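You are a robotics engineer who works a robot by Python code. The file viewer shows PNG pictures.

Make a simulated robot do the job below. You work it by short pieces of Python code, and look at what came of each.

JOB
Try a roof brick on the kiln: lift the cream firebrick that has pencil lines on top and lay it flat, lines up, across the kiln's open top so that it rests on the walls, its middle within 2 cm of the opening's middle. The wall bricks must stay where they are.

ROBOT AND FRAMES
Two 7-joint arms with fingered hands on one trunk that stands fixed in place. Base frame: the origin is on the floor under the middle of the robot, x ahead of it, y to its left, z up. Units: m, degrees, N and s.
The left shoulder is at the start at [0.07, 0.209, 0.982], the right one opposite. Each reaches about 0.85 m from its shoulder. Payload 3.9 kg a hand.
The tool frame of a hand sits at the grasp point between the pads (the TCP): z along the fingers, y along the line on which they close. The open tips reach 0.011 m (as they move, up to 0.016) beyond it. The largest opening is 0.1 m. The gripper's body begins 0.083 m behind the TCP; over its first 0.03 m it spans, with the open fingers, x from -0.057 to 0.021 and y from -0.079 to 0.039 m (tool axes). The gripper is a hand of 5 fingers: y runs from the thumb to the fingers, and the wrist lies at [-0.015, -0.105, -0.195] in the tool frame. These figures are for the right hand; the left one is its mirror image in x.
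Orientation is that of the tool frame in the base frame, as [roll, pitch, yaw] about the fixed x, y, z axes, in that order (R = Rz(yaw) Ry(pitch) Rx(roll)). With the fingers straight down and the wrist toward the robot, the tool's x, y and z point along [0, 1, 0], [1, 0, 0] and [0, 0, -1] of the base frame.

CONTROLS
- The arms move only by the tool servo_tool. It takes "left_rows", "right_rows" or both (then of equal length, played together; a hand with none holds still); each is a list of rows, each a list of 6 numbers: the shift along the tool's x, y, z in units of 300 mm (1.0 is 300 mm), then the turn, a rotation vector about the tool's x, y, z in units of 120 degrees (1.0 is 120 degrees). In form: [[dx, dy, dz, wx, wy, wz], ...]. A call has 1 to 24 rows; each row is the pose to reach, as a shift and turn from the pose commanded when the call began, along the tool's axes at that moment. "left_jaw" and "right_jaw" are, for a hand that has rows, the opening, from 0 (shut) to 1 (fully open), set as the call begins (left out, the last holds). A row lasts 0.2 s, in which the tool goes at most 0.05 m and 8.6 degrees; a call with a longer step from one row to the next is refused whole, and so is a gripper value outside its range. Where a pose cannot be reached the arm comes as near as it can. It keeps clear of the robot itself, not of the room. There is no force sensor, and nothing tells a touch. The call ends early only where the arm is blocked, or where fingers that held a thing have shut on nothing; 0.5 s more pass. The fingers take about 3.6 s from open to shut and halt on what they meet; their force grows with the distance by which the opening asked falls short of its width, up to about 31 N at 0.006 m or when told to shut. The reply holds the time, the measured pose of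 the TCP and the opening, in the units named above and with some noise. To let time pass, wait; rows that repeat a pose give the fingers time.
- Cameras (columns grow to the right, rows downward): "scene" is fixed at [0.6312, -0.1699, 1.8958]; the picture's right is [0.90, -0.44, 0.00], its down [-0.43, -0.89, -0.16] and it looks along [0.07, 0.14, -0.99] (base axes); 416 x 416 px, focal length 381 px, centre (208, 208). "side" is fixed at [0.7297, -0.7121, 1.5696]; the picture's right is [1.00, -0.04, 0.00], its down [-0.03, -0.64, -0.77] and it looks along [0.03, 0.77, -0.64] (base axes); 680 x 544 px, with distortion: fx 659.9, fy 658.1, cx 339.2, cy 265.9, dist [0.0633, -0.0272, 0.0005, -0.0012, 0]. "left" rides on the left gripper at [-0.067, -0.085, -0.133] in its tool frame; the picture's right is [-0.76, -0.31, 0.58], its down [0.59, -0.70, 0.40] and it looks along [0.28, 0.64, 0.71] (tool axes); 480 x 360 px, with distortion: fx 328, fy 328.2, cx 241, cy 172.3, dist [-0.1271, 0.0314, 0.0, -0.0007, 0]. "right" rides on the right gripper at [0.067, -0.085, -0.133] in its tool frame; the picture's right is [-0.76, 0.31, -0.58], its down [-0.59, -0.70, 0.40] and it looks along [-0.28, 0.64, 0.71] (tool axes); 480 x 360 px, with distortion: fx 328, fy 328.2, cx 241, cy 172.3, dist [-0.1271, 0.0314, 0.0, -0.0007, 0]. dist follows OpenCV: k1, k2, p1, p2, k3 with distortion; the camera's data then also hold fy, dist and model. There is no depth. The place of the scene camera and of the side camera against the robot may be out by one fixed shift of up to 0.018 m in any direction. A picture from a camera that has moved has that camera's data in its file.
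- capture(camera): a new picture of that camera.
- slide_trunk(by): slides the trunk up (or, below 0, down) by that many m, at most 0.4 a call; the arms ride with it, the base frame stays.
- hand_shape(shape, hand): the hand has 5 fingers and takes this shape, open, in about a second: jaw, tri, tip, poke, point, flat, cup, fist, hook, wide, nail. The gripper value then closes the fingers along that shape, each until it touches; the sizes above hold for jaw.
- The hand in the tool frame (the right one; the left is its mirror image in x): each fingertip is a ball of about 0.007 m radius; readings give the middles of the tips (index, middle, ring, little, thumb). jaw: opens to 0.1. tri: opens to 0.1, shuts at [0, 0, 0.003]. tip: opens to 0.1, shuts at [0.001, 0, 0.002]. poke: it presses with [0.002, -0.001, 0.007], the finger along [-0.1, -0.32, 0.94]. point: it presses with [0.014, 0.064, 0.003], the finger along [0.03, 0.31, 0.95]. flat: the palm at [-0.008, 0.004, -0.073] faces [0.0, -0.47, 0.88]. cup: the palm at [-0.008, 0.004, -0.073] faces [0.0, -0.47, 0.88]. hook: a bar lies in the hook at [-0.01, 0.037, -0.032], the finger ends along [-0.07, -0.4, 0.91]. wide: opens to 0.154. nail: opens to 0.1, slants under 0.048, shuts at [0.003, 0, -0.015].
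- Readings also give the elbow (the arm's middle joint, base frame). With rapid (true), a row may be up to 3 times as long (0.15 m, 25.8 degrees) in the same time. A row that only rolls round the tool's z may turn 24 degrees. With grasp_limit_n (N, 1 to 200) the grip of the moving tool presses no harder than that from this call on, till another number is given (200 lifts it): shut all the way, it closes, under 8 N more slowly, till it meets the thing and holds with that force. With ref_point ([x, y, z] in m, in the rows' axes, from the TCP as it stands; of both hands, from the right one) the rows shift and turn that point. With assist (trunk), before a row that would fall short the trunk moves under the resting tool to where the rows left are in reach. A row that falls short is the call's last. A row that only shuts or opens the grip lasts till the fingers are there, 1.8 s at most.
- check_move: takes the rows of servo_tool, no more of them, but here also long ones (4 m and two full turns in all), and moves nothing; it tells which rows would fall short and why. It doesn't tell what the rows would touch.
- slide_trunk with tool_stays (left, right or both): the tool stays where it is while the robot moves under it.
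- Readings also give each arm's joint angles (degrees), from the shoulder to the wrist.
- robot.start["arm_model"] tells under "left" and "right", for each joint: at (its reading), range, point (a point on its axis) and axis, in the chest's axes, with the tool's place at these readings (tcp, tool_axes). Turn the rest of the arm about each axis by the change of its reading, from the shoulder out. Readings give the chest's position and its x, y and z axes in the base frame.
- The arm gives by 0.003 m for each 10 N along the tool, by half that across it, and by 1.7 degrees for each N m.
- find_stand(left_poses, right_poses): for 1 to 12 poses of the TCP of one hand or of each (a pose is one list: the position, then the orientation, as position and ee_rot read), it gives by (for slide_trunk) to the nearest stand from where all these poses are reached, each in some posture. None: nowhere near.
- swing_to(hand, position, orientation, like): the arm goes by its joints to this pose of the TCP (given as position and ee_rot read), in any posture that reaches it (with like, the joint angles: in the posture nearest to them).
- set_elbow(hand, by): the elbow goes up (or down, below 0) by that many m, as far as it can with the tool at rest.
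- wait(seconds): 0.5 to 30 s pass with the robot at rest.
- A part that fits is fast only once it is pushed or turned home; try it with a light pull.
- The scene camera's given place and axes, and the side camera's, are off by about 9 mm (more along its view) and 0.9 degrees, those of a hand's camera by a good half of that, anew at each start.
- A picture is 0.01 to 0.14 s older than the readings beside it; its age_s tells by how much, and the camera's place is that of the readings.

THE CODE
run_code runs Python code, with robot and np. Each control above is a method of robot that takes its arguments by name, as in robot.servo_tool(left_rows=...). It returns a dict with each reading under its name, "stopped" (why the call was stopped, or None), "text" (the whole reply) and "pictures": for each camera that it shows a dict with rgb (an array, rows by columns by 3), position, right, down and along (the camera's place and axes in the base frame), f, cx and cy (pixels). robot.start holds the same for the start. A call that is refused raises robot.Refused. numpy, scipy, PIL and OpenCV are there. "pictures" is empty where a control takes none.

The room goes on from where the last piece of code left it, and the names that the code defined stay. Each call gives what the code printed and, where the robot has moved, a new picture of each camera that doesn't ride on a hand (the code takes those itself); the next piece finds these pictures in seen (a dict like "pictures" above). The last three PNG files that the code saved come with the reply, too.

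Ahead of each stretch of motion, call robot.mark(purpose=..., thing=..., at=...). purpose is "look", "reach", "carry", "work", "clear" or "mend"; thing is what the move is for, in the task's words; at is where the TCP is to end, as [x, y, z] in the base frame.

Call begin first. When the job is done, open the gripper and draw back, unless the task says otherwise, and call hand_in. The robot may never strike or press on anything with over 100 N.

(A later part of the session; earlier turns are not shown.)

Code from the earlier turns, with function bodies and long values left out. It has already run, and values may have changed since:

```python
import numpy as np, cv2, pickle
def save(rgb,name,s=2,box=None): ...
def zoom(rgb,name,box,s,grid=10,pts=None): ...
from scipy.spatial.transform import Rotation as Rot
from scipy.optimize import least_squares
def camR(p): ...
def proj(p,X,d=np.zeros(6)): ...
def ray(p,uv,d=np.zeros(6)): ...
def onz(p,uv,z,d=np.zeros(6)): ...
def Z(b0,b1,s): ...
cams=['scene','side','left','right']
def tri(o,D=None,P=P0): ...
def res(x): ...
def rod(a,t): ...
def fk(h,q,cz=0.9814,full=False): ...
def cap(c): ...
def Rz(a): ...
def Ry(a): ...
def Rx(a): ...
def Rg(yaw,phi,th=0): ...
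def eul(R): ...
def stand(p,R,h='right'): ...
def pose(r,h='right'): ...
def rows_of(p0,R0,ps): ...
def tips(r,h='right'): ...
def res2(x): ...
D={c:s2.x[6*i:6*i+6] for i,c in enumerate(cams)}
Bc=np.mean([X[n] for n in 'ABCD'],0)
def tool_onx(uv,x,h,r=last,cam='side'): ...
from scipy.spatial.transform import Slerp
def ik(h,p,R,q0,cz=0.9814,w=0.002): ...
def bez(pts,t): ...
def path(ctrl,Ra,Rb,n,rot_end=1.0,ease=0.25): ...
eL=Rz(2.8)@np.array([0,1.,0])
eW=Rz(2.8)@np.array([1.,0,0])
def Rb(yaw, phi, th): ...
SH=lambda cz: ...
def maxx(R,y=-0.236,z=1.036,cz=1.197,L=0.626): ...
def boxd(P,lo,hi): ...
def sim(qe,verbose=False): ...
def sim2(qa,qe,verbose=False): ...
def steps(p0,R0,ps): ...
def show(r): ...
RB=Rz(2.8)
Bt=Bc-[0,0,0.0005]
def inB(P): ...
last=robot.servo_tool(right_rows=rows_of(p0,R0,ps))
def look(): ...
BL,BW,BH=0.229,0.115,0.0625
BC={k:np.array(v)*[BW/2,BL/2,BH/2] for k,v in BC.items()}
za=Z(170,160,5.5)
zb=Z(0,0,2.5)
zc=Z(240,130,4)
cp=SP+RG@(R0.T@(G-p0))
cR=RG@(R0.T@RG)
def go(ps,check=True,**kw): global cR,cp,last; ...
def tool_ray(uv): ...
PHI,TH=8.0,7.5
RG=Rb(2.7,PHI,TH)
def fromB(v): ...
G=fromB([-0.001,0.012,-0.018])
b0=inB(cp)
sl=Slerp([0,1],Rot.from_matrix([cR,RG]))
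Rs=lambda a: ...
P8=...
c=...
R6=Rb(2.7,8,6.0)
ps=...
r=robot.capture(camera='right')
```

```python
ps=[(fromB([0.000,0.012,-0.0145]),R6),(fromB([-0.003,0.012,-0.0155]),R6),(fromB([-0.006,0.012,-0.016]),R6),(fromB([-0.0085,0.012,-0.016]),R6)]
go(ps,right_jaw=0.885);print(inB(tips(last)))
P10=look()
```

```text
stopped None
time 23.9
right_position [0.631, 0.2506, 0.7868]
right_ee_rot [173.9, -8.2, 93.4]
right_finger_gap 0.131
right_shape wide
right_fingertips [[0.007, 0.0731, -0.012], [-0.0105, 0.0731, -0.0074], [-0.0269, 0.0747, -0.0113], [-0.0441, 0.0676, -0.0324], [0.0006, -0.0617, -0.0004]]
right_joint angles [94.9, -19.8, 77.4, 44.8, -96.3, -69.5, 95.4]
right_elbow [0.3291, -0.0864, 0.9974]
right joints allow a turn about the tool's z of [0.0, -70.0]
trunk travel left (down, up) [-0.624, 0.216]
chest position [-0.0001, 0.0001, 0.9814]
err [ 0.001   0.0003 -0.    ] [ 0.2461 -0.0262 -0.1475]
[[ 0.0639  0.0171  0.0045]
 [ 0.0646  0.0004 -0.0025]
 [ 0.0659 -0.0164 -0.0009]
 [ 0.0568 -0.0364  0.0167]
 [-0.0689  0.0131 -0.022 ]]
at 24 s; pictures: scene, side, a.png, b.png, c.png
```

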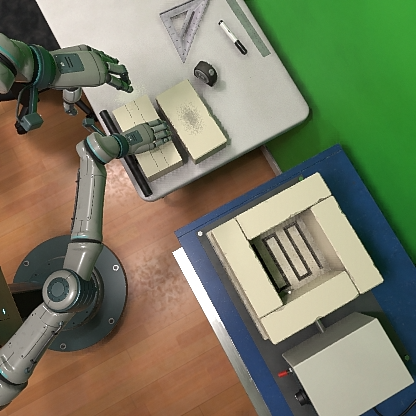

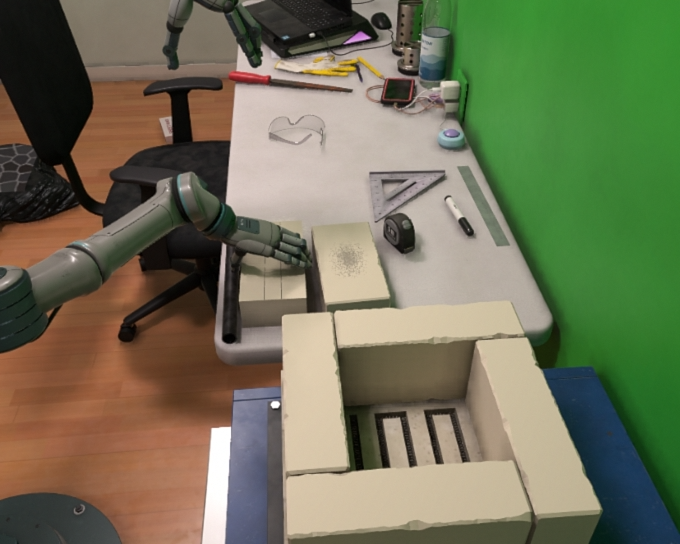

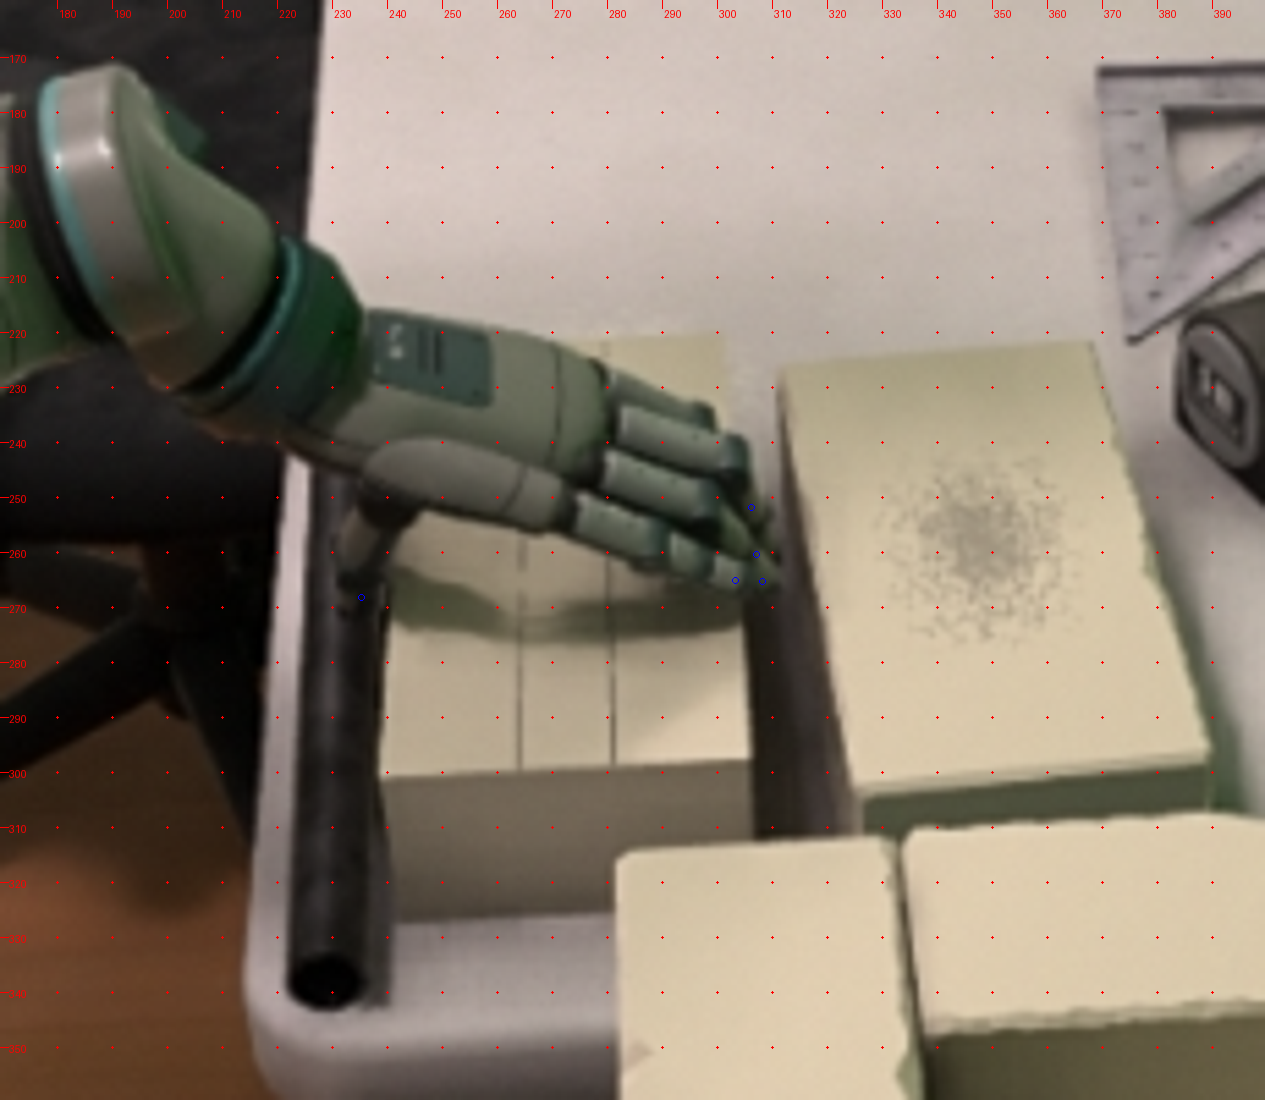

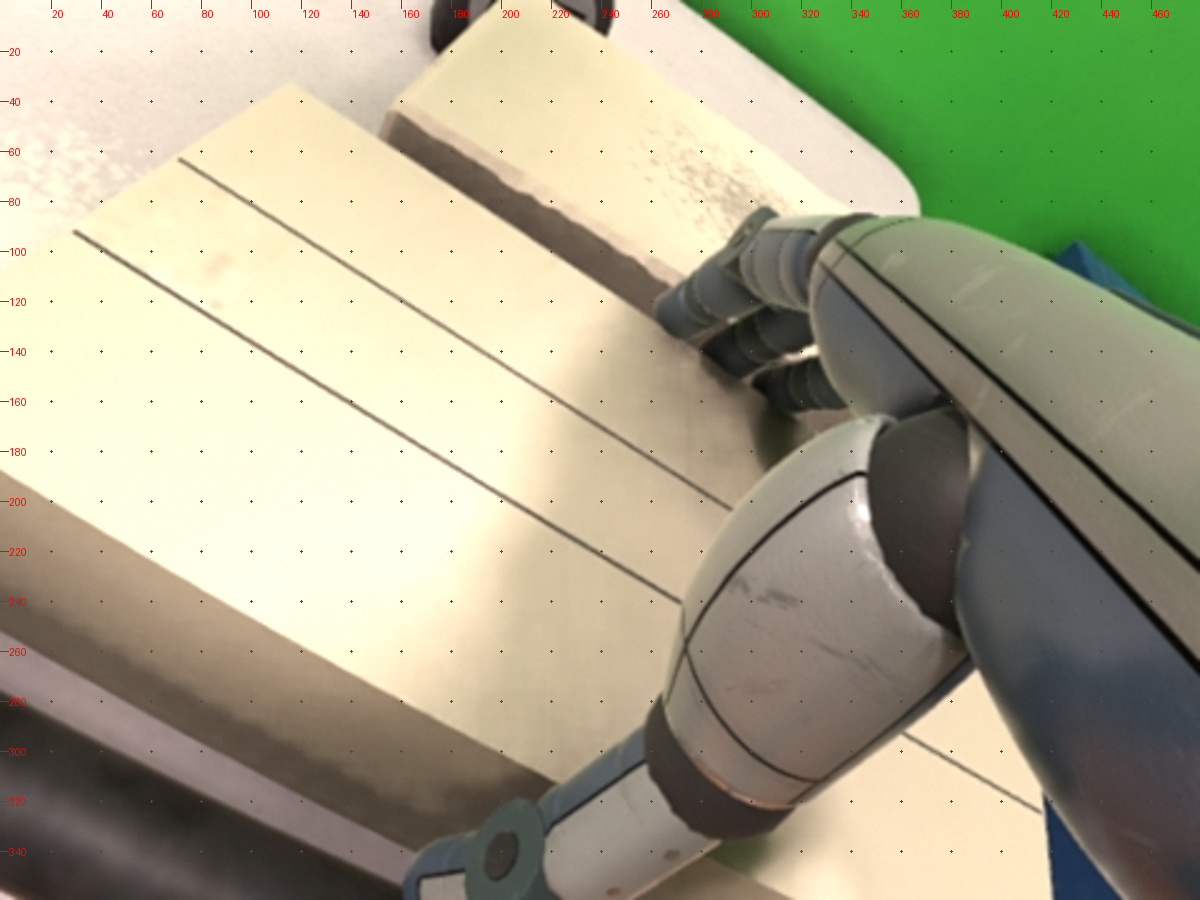

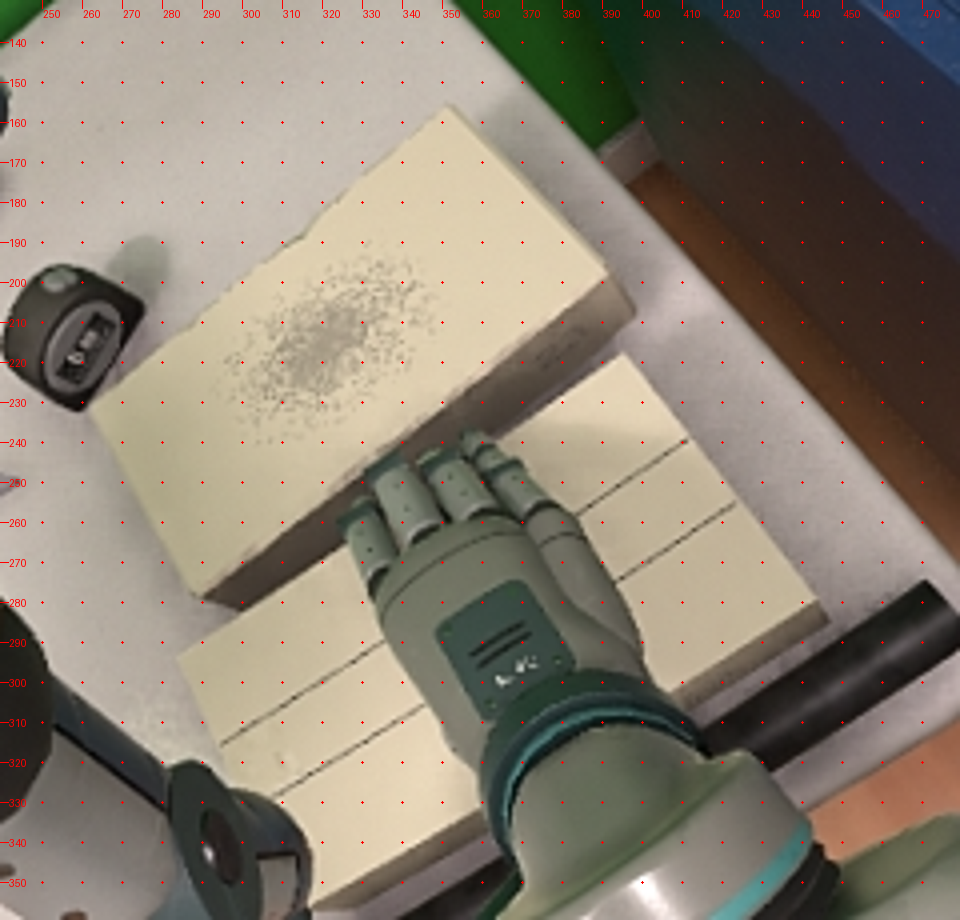

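```python
RG=Rb(2.8,8,6.3);G=fromB([-0.0038,0.0145,-0.0218])
robot.mark(purpose="reach",thing="cream firebrick with pencil lines",at=[float(v) for v in G])
ps=[(fromB([-0.005,0.013,-0.0165]),R6),(fromB([-0.004,0.0145,-0.019]),RG),(G,RG)]
if go(ps):
    print(inB(tips(last)))
    if np.linalg.norm(pose(last)[0]-cp)<0.002:
        go([(cp,cR)]*2,right_jaw=0.66);print(inB(tips(last)))
P11=look();r11=last
```

```text
stopped None
time 25.1
right_position [0.6338, 0.2536, 0.7827]
right_ee_rot [173.9, -7.9, 93.4]
right_finger_gap 0.1286
right_shape wide
right_fingertips [[0.0067, 0.0737, -0.0109], [-0.01, 0.073, -0.0081], [-0.0268, 0.0722, -0.0103], [-0.0441, 0.0676, -0.0324], [0.0008, -0.0631, -0.0009]]
right_joint angles [94.0, -21.6, 77.1, 41.1, -96.0, -68.4, 93.3]
right_elbow [0.3284, -0.0755, 0.9958]
right joints allow a turn about the tool's z of [0.0, -70.0]
trunk travel left (down, up) [-0.624, 0.216]
chest position [-0.0005, 0.0004, 0.9817]
err [-0.0007  0.0006  0.0017] [-0.0673  0.2552 -0.2475]
[[ 0.0676  0.0199 -0.0007]
 [ 0.0673  0.0038 -0.0058]
 [ 0.0665 -0.0132 -0.006 ]
 [ 0.0598 -0.0333  0.0129]
 [-0.0674  0.016  -0.0258]]
stopped None
time 26.6
right_position [0.6329, 0.2528, 0.7848]
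right_ee_rot [173.7, -8.0, 93.6]
right_finger_gap 0.125
right_shape wide
right_fingertips [[0.0058, 0.0697, -0.009], [-0.0111, 0.0703, -0.0046], [-0.0263, 0.0733, -0.0103], [-0.0432, 0.0602, -0.0259], [0.0017, -0.0602, -0.0005]]
right_joint angles [92.2, -21.1, 80.8, 41.6, -100.0, -70.1, 93.3]
right_elbow [0.3261, -0.079, 0.9869]
right joints allow a turn about the tool's z of [0.0, -70.0]
trunk travel left (down, up) [-0.624, 0.216]
chest position [-0.0006, 0.0003, 0.9817]
err [-0.0016 -0.0002  0.0038] [ 0.0447  0.0638 -0.075 ]
[[ 0.0628  0.0187 -0.0008]
 [ 0.0641  0.0026 -0.0074]
 [ 0.0667 -0.0133 -0.0036]
 [ 0.0522 -0.0321  0.008 ]
 [-0.0654  0.016  -0.0238]]
at 27 s; pictures: scene, side, a.png, b.png, c.png
```

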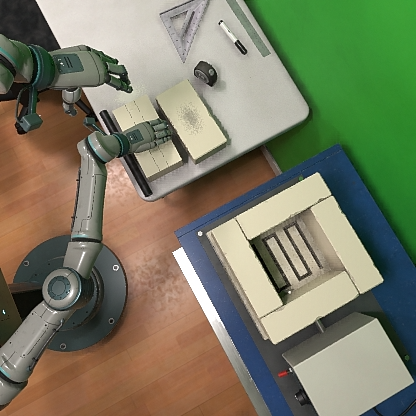

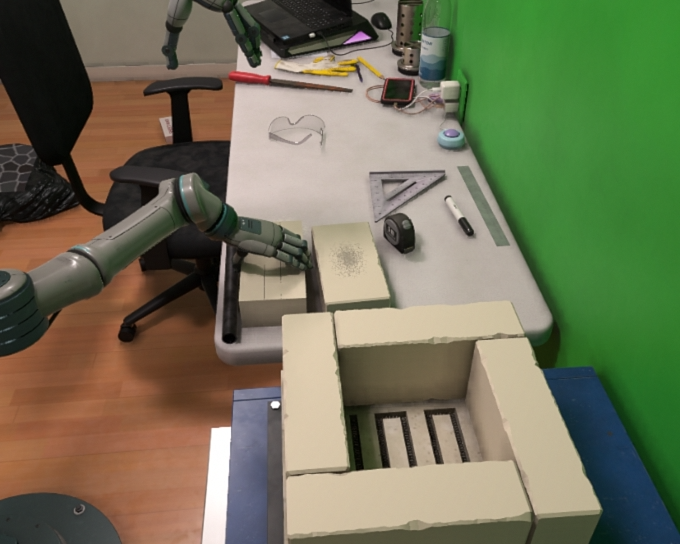

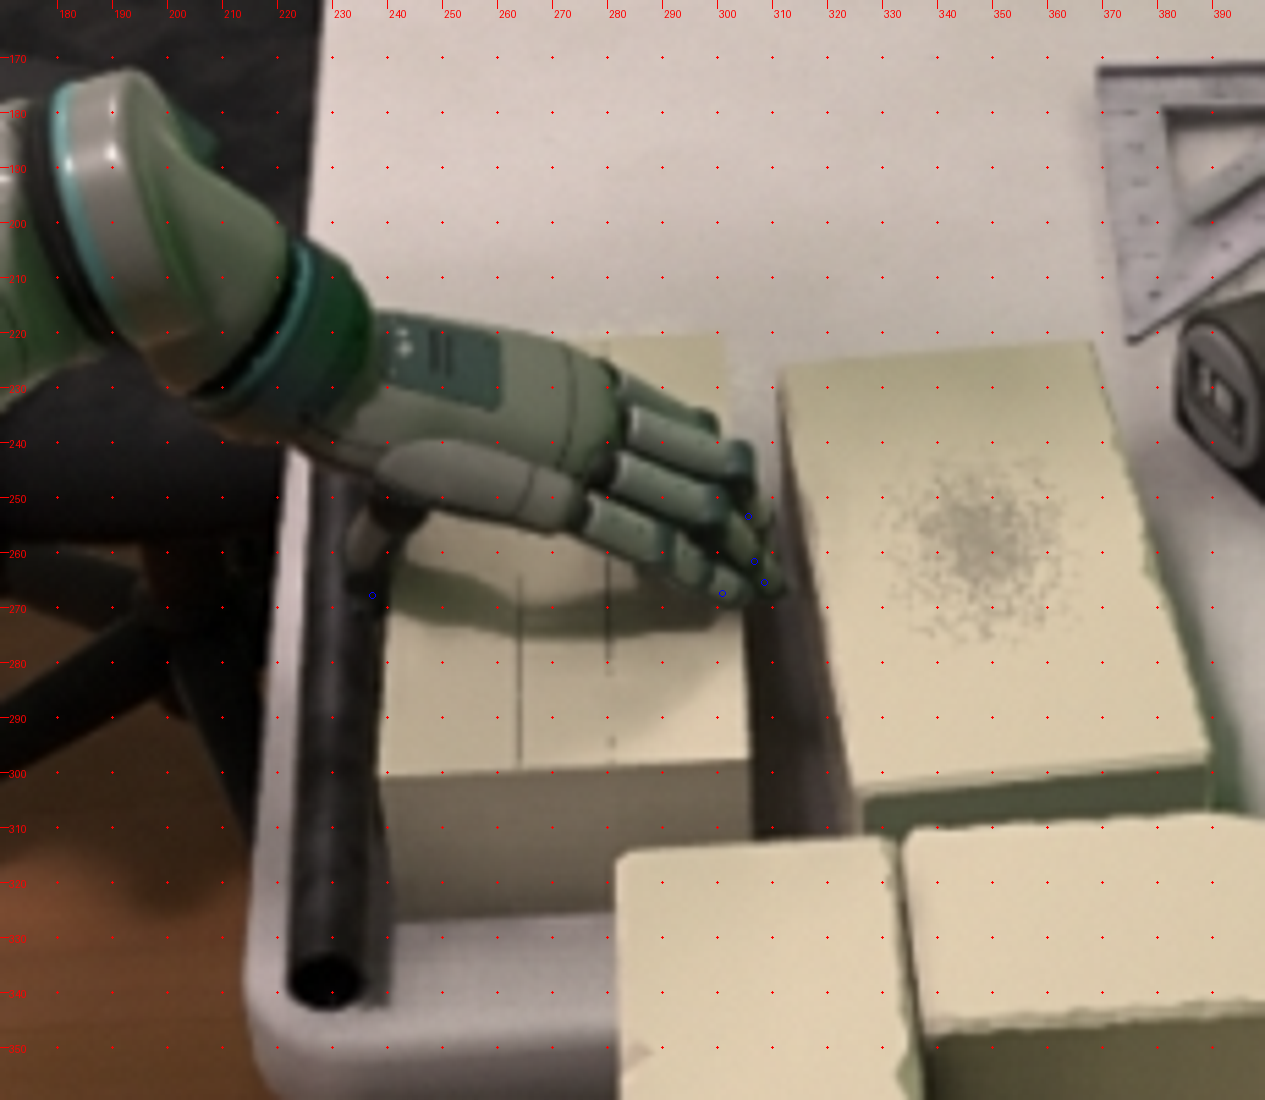

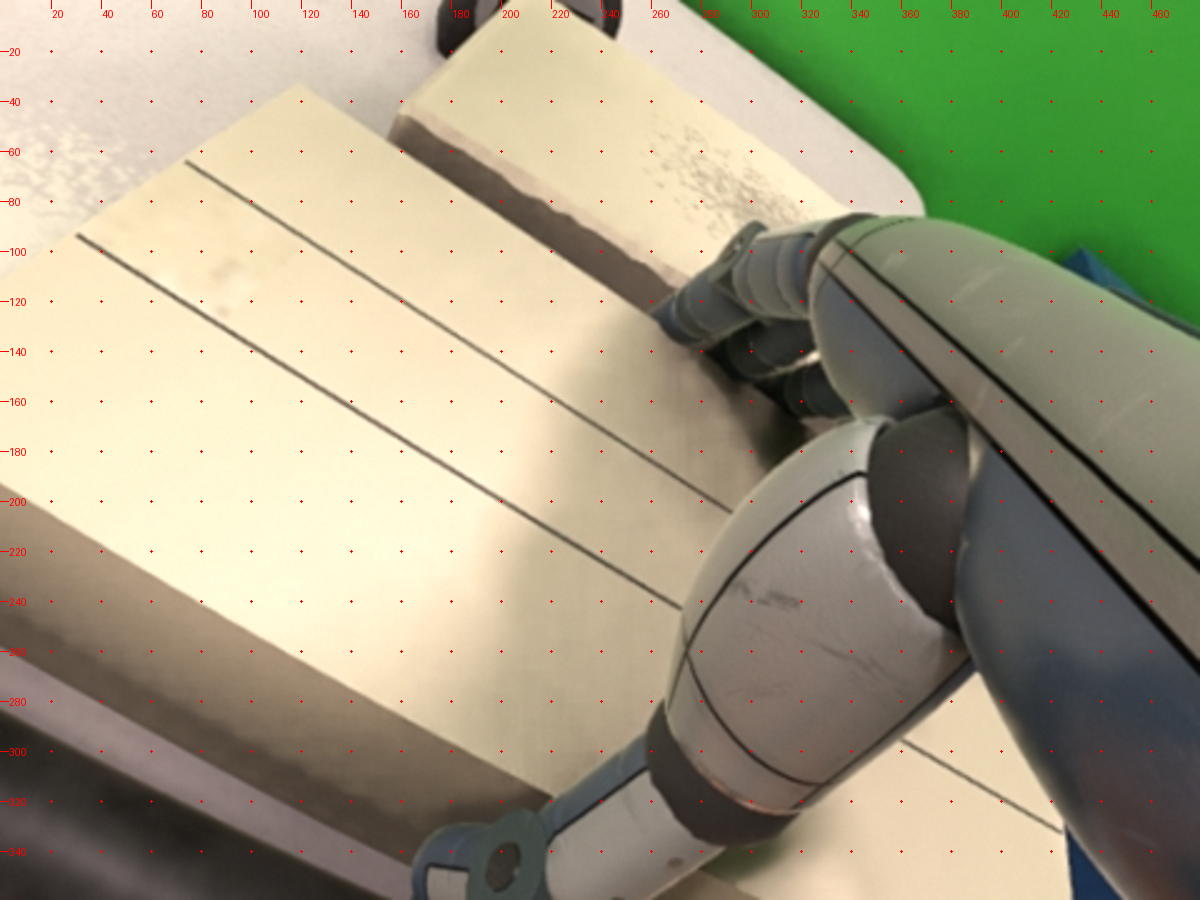

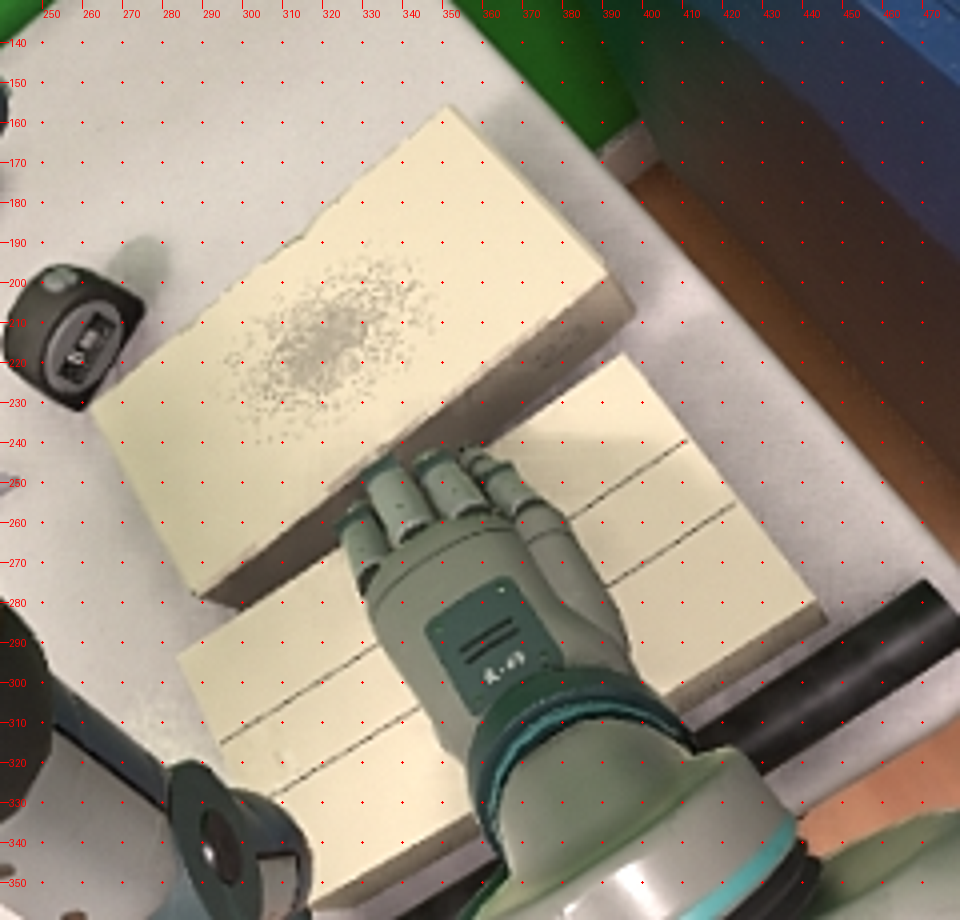

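```python
robot.mark(purpose="carry",thing="cream firebrick with pencil lines",at=[0.82,-0.234,1.034])
go([(G+[0,0,h]-eW*0.001*min(1,h/0.008),RG) for h in (0.003,0.007,0.012,0.018,0.025)]);print(inB(tips(last)))
P12=look();r12=last
```

```text
stopped stopped in row 5 (right hand): the held thing left the tool; the commanded pose is now the measured one
time 28.8
right_position [0.6311, 0.2518, 0.8087]
right_ee_rot [173.3, -7.9, 93.7]
right_finger_gap 0.0743
right_shape wide
right_fingertips [[0.0057, 0.0384, 0.0041], [-0.0112, 0.0556, 0.003], [-0.0264, 0.0668, -0.006], [-0.0434, 0.0512, -0.0188], [-0.0016, -0.0275, 0.0052]]
right_joint angles [94.9, -20.2, 81.7, 43.5, -97.8, -72.2, 93.8]
right_elbow [0.3282, -0.0804, 1.0007]
right joints allow a turn about the tool's z of [0.0, -70.0]
trunk travel left (down, up) [-0.624, 0.216]
chest position [-0.0005, -0.0006, 0.9826]
err [-0.0024 -0.0012  0.0027] [-0.0297 -0.338  -0.0302]
[[ 0.0312  0.0196  0.0071]
 [ 0.0485  0.0027  0.0078]
 [ 0.0588 -0.0136  0.0159]
 [ 0.0421 -0.0322  0.0243]
 [-0.034   0.0126 -0.0026]]
at 29 s; pictures: scene, side, a.png, b.png, c.png
```

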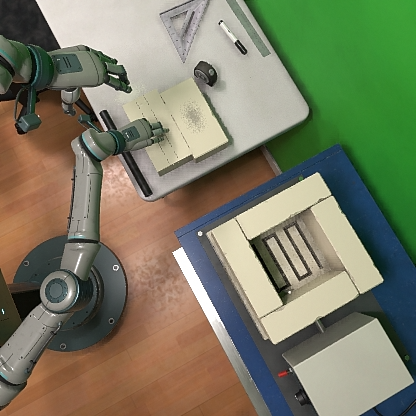

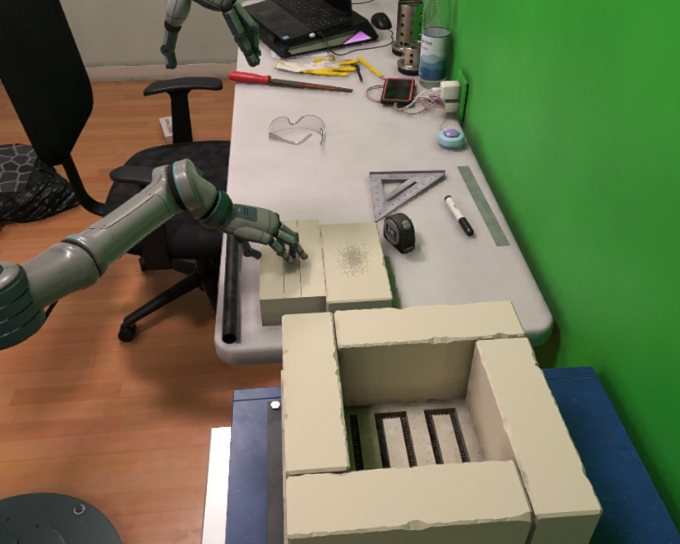

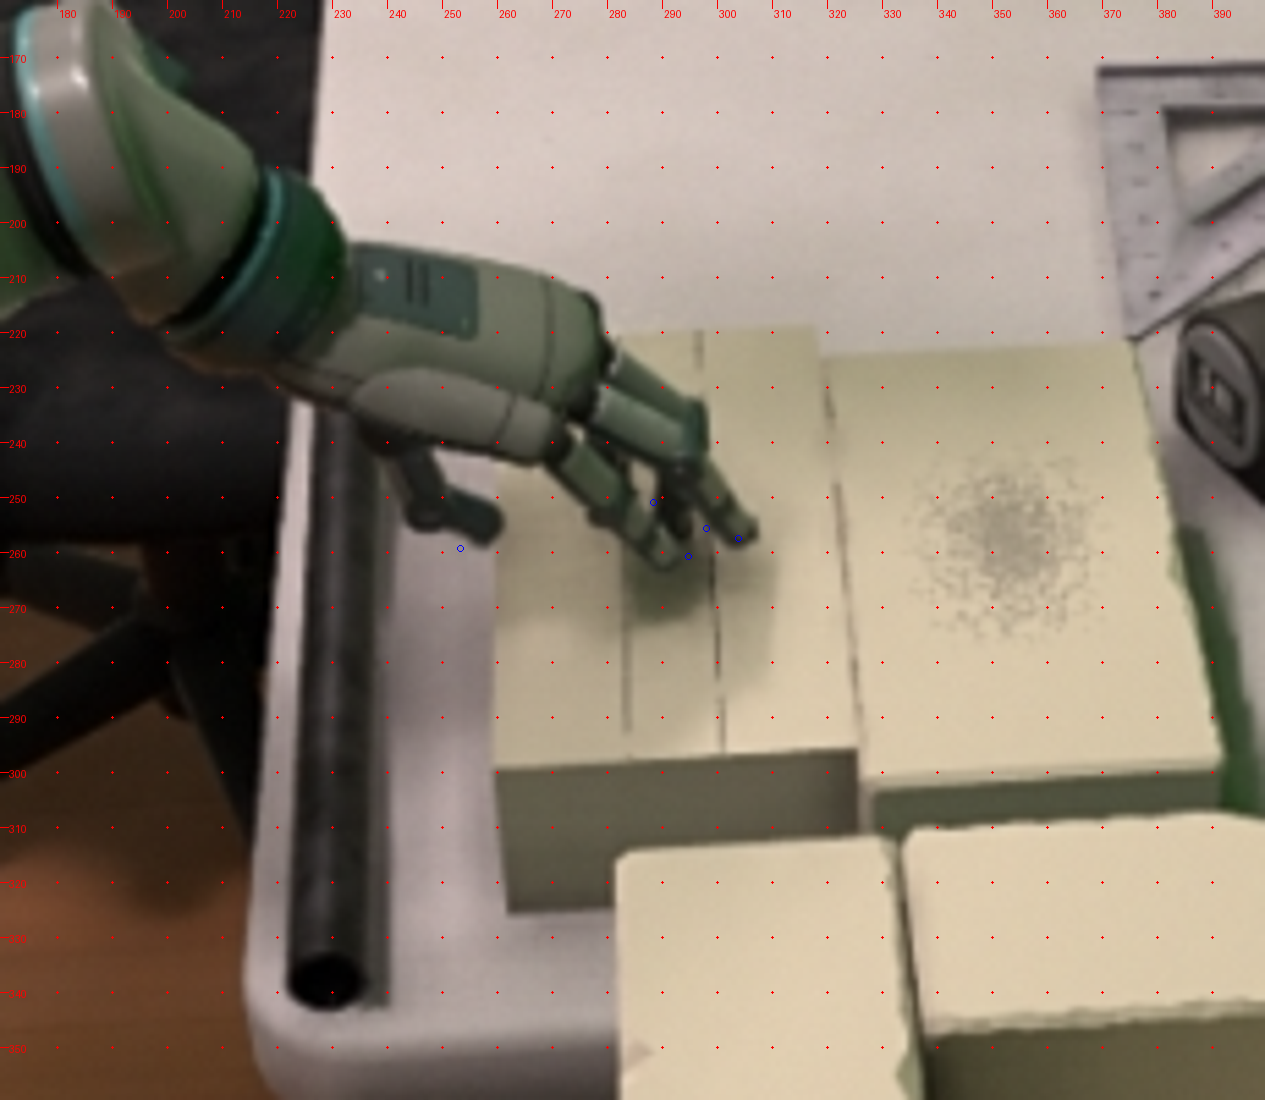

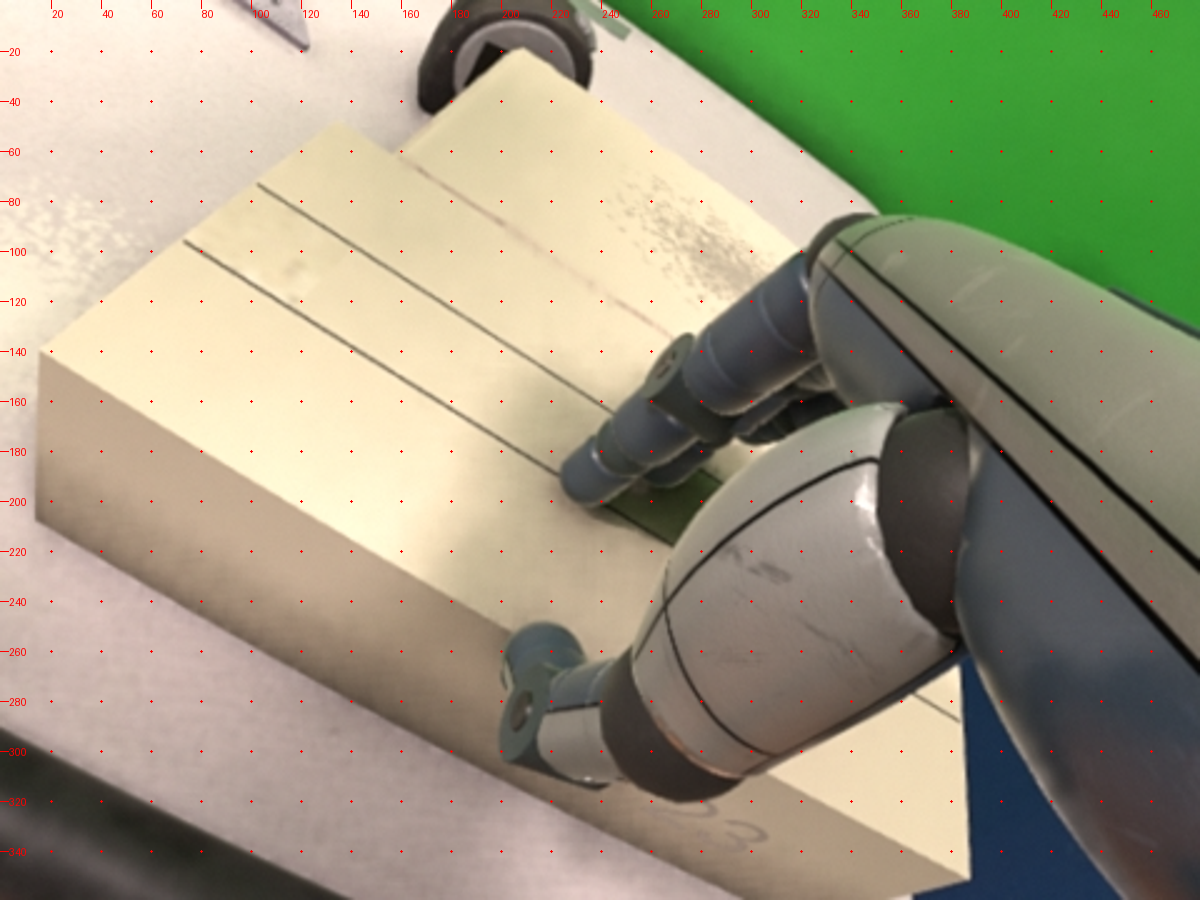

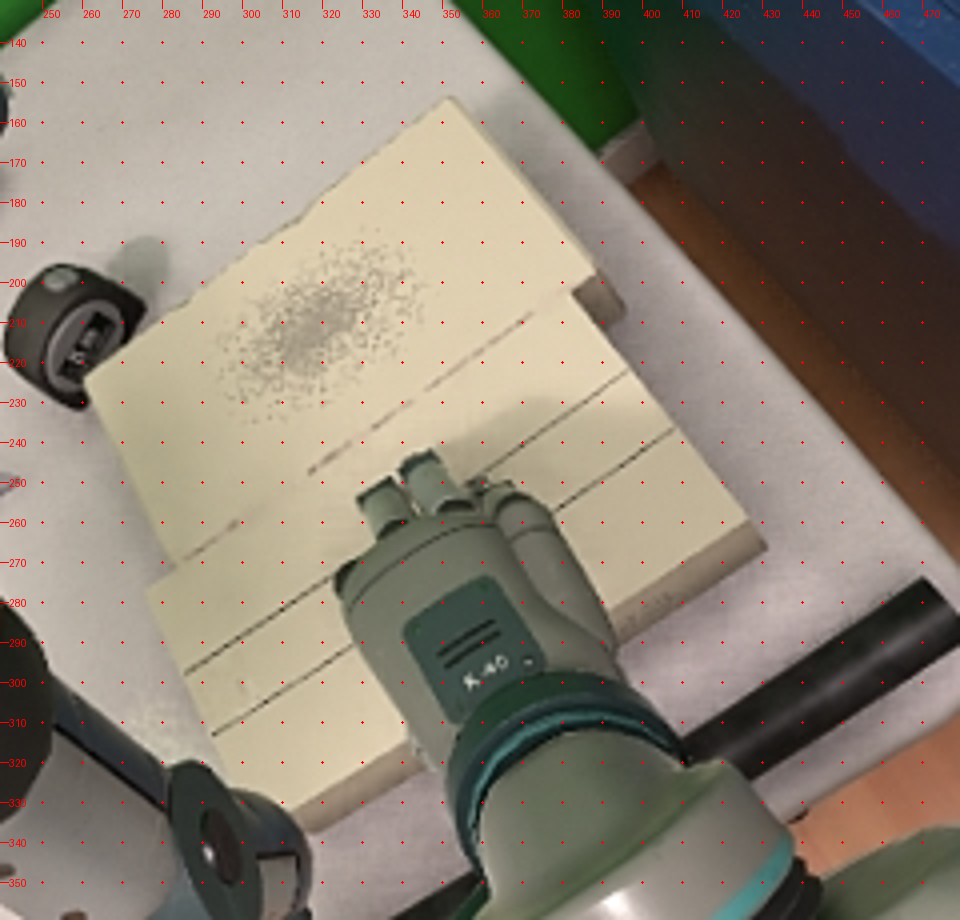

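```python
P13={c:cap(c) for c in cams}
def fitbrick(obsl,x0,full=False):
    def f(x):
        R=Rot.from_euler('xyz',[x[4],x[5],x[2]] if full else [0,0,x[2]],degrees=True).as_matrix();t=np.array([x[0],x[1],x[3] if full else Bc[2]])
        return np.concatenate([proj(P,t+R@BC[n],D[c])[0]-uv for P,c,n,uv in obsl])
    s=least_squares(f,x0,x_scale=[.01,.01,3,.01,3,3][:len(x0)]);return s.x,np.round(s.fun,1)
o=[(P12['side'],'side',n,za(*uv)) for n,uv in [('A',(494,769)),('B',(857,747)),('C',(814,325)),('Ab',(507,914))]]+[(P12['left'],'left',n,zc(*uv)) for n,uv in [('A',(751,518)),('B',(572,288)),('C',(146,591))]]+[(P12['right'],'right',n,zb(*uv)) for n,uv in [('C',(336,119)),('D',(40,350)),('A',(971,879)),('Db',(35,520))]]
xb,rr=fitbrick(o,[0.67,0.25,3]);print(xb,rr,fitbrick(o[:7],[0.67,0.25,3]),fitbrick(o[7:],[0.67,0.25,3,.8,0,0],True))
def corners(x,z=None,R=None): return np.array([x[0],x[1],Bc[2] if z is None else z])+np.array(list(BC.values()))@(Rz(x[2]) if R is None else R).T
zoom(P13['side']['rgb'],'a.png',(170,160,420,360),5,pts=proj(P13['side'],corners(xb),D['side']))
zoom(P13['right']['rgb'],'b.png',(0,0,480,360),2.5,grid=20,pts=proj(P13['right'],corners(xb),D['right']))
zoom(P13['scene']['rgb'],'c.png',(0,0,260,220),4.5,pts=proj(P13['scene'],corners(xb),D['scene']))
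TM={'right':np.array([-0.011,0.0566,0.004]),'left':np.array([0.0115,0.0568,0.0044])}
def handR(h,gam,psi):
    # orientation in the brick's axes: gam = angle of wrist->tip line to the end face, psi = its dip within the face
    a=np.radians(50.6-gam);ft=np.array([0,np.cos(a),np.sin(a)]);nt=np.array([0,-np.sin(a),np.cos(a)])
    fw=np.array([np.cos(np.radians(psi)),0,-np.sin(np.radians(psi))]);nw=np.array([0,1. if h=='right' else -1.,0])
    return np.array([fw,nw,np.cross(fw,nw)]).T@np.array([ft,nt,np.cross(ft,nt)]),fw,nw
CFG={'right':(17,38),'left':(26,38)}
def hold(h,bp,byaw,sq=0,back=0,depth=0.027):
    R,fw,nw=handR(h,*CFG[h]);tip=-nw*(BL/2+0.007-sq)+np.array([0,0,-depth])-fw*back
    return np.array(bp)+Rz(byaw)@(tip-R@TM[h]),Rz(byaw)@R
B0=np.array([xb[0],xb[1],Bc[2]]);K0=np.array([0.832,-0.238,0.989+BH])
Q={h:np.array(last[h+'_joint angles']) for h in CFG}
for h in CFG:
    q=Q[h].copy();pa,Ra=pose(last,h);pb,Rb_=hold(h,B0,xb[2])
    print(h,'turn',np.degrees(Rot.from_matrix(Ra.T@Rb_).magnitude()),pb)
    for p,R in path([pa,pb],Ra,Rb_,6,ease=.01):
        q,e,er=ik(h,p,R,q);print('  in',np.round(q),round(e,4),round(er,1),fk(h,q,full=True)[2][3])
    for a in np.linspace(0,1,7):
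        p,R=hold(h,(B0+[0,0,.27])*(1-a)+a*K0,2.8,0.018,0.008);q,e,er=ik(h,p,R,q,1.19);print('  carry',np.round(q),round(e,4),round(er,1),fk(h,q,1.19,full=True)[2][3])
```

```text
[0.6731 0.2526 2.6684] [-0.8 -0.   0.4  0.   0.4  0.2 -0.4 -0.3  0.2  0.7 -0.5  1.1  0.2  0.3  0.7  2.3  0.7  2.7 -5.5 -1.3  1.1 -0.6] (array([0.6735, 0.2521, 2.7954]), array([-0.5,  0.2,  0.8,  0.2,  0.5,  0.3, -0. , -0. ,  0.3,  0.1, -0.5,  0.6,  0.3,  0.1])) (array([ 0.6717,  0.2521,  2.8194,  0.8065, -0.0065,  0.4986]), array([ 1. ,  0.4, -0.4,  0.5,  0.1, -0.5, -0.5, -0.5]))
right turn 84.56628757671841 [0.6453 0.1577 0.8154]
  in [  95.  -11.   82.   56. -100.  -71.  110.] 0.0 0.0 [ 0.346  -0.1246  1.0025]
  in [  94.   -4.   83.   65. -103.  -68.  124.] 0.0 0.0 [ 0.3547 -0.1604  0.9989]
  in [  92.    3.   84.   72. -108.  -66.  139.] 0.0 0.0 [ 0.3586 -0.1924  0.9907]
  in [  90.    8.   85.   78. -113.  -64.  154.] 0.0 0.0 [ 0.3589 -0.2204  0.9781]
  in [  86.   13.   88.   84. -120.  -62.  168.] 0.0 0.0 [ 0.3563 -0.2441  0.9613]
  in [  66.   14.  109.   88. -132.  -71.  172.] 0.0 0.0 [ 0.3351 -0.2519  0.8743]
  carry [  70.   10.  114.   88. -126.  -80.  172.] 0.0 0.0 [ 0.3448 -0.2311  1.1027]
  carry [  68.   22.  117.   92. -122.  -75.  163.] 0.0 0.0 [ 0.3316 -0.291   1.0985]
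  carry [  66.   32.  121.   93. -116.  -68.  152.] 0.0 0.0 [ 0.3119 -0.3386  1.0994]
  carry [  65.   39.  125.   88. -107.  -63.  137.] 0.0 0.0 [ 0.2927 -0.3711  1.1028]
  carry [ 64.  43. 129.  79. -97. -60. 120.] 0.0 0.0 [ 0.2814 -0.3871  1.1059]
  carry [ 64.  42. 135.  65. -87. -61. 102.] 0.0 0.0 [ 0.2844 -0.3856  1.1106]
  carry [ 72.  35. 140.  38. -79. -66.  80.] 0.0 0.0 [ 0.3106 -0.3593  1.1354]
left turn 92.18853027846122 [0.6333 0.3527 0.8183]
  in [166.  20.  16.  70.  -2. -75.  41.] 0.0 0.0 [0.1639 0.3014 1.2392]
  in [167.  27.  11.  81.  -2. -62.  43.] 0.0 0.0 [0.1572 0.3372 1.2259]
  in [165.  35.   6.  88.  -2. -50.  44.] 0.0 0.0 [0.1578 0.373  1.2033]
  in [162.  44.   3.  91.  -1. -40.  42.] 0.0 0.0 [0.1628 0.4099 1.1681]
  in [154.  55.   4.  91.   2. -33.  39.] 0.0 0.0 [0.168  0.4449 1.1178]
  in [140.  66.  13.  87.   9. -29.  34.] 0.0 0.0 [0.172  0.4691 1.0575]
  carry [156.  60.   3.  93.   9. -30.  42.] 0.0 0.0 [0.1569 0.4574 1.311 ]
  carry [146.  52.  13.  96.  11. -18.  42.] 0.0 0.0 [0.1956 0.4317 1.3258]
  carry [138.  42.  22.  96.  13.  -9.  43.] 0.0 0.0 [0.2395 0.3933 1.3352]
  carry [131.  29.  28.  91.  16.  -3.  46.] 0.0 0.0 [0.2811 0.3389 1.3392]
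  carry [126.  15.  29.  81.  20.  -1.  52.] 0.0 0.0 [0.3129 0.2682 1.3355]
  carry [121.  -3.  25.  65.  27.  -5.  61.] 0.0 0.0 [0.329  0.1832 1.3161]
  carry [109. -21.  10.  37.  28. -18.  85.] 0.0 0.0 [0.3311 0.1008 1.2513]
at 29 s; pictures: a.png, b.png, c.png
```

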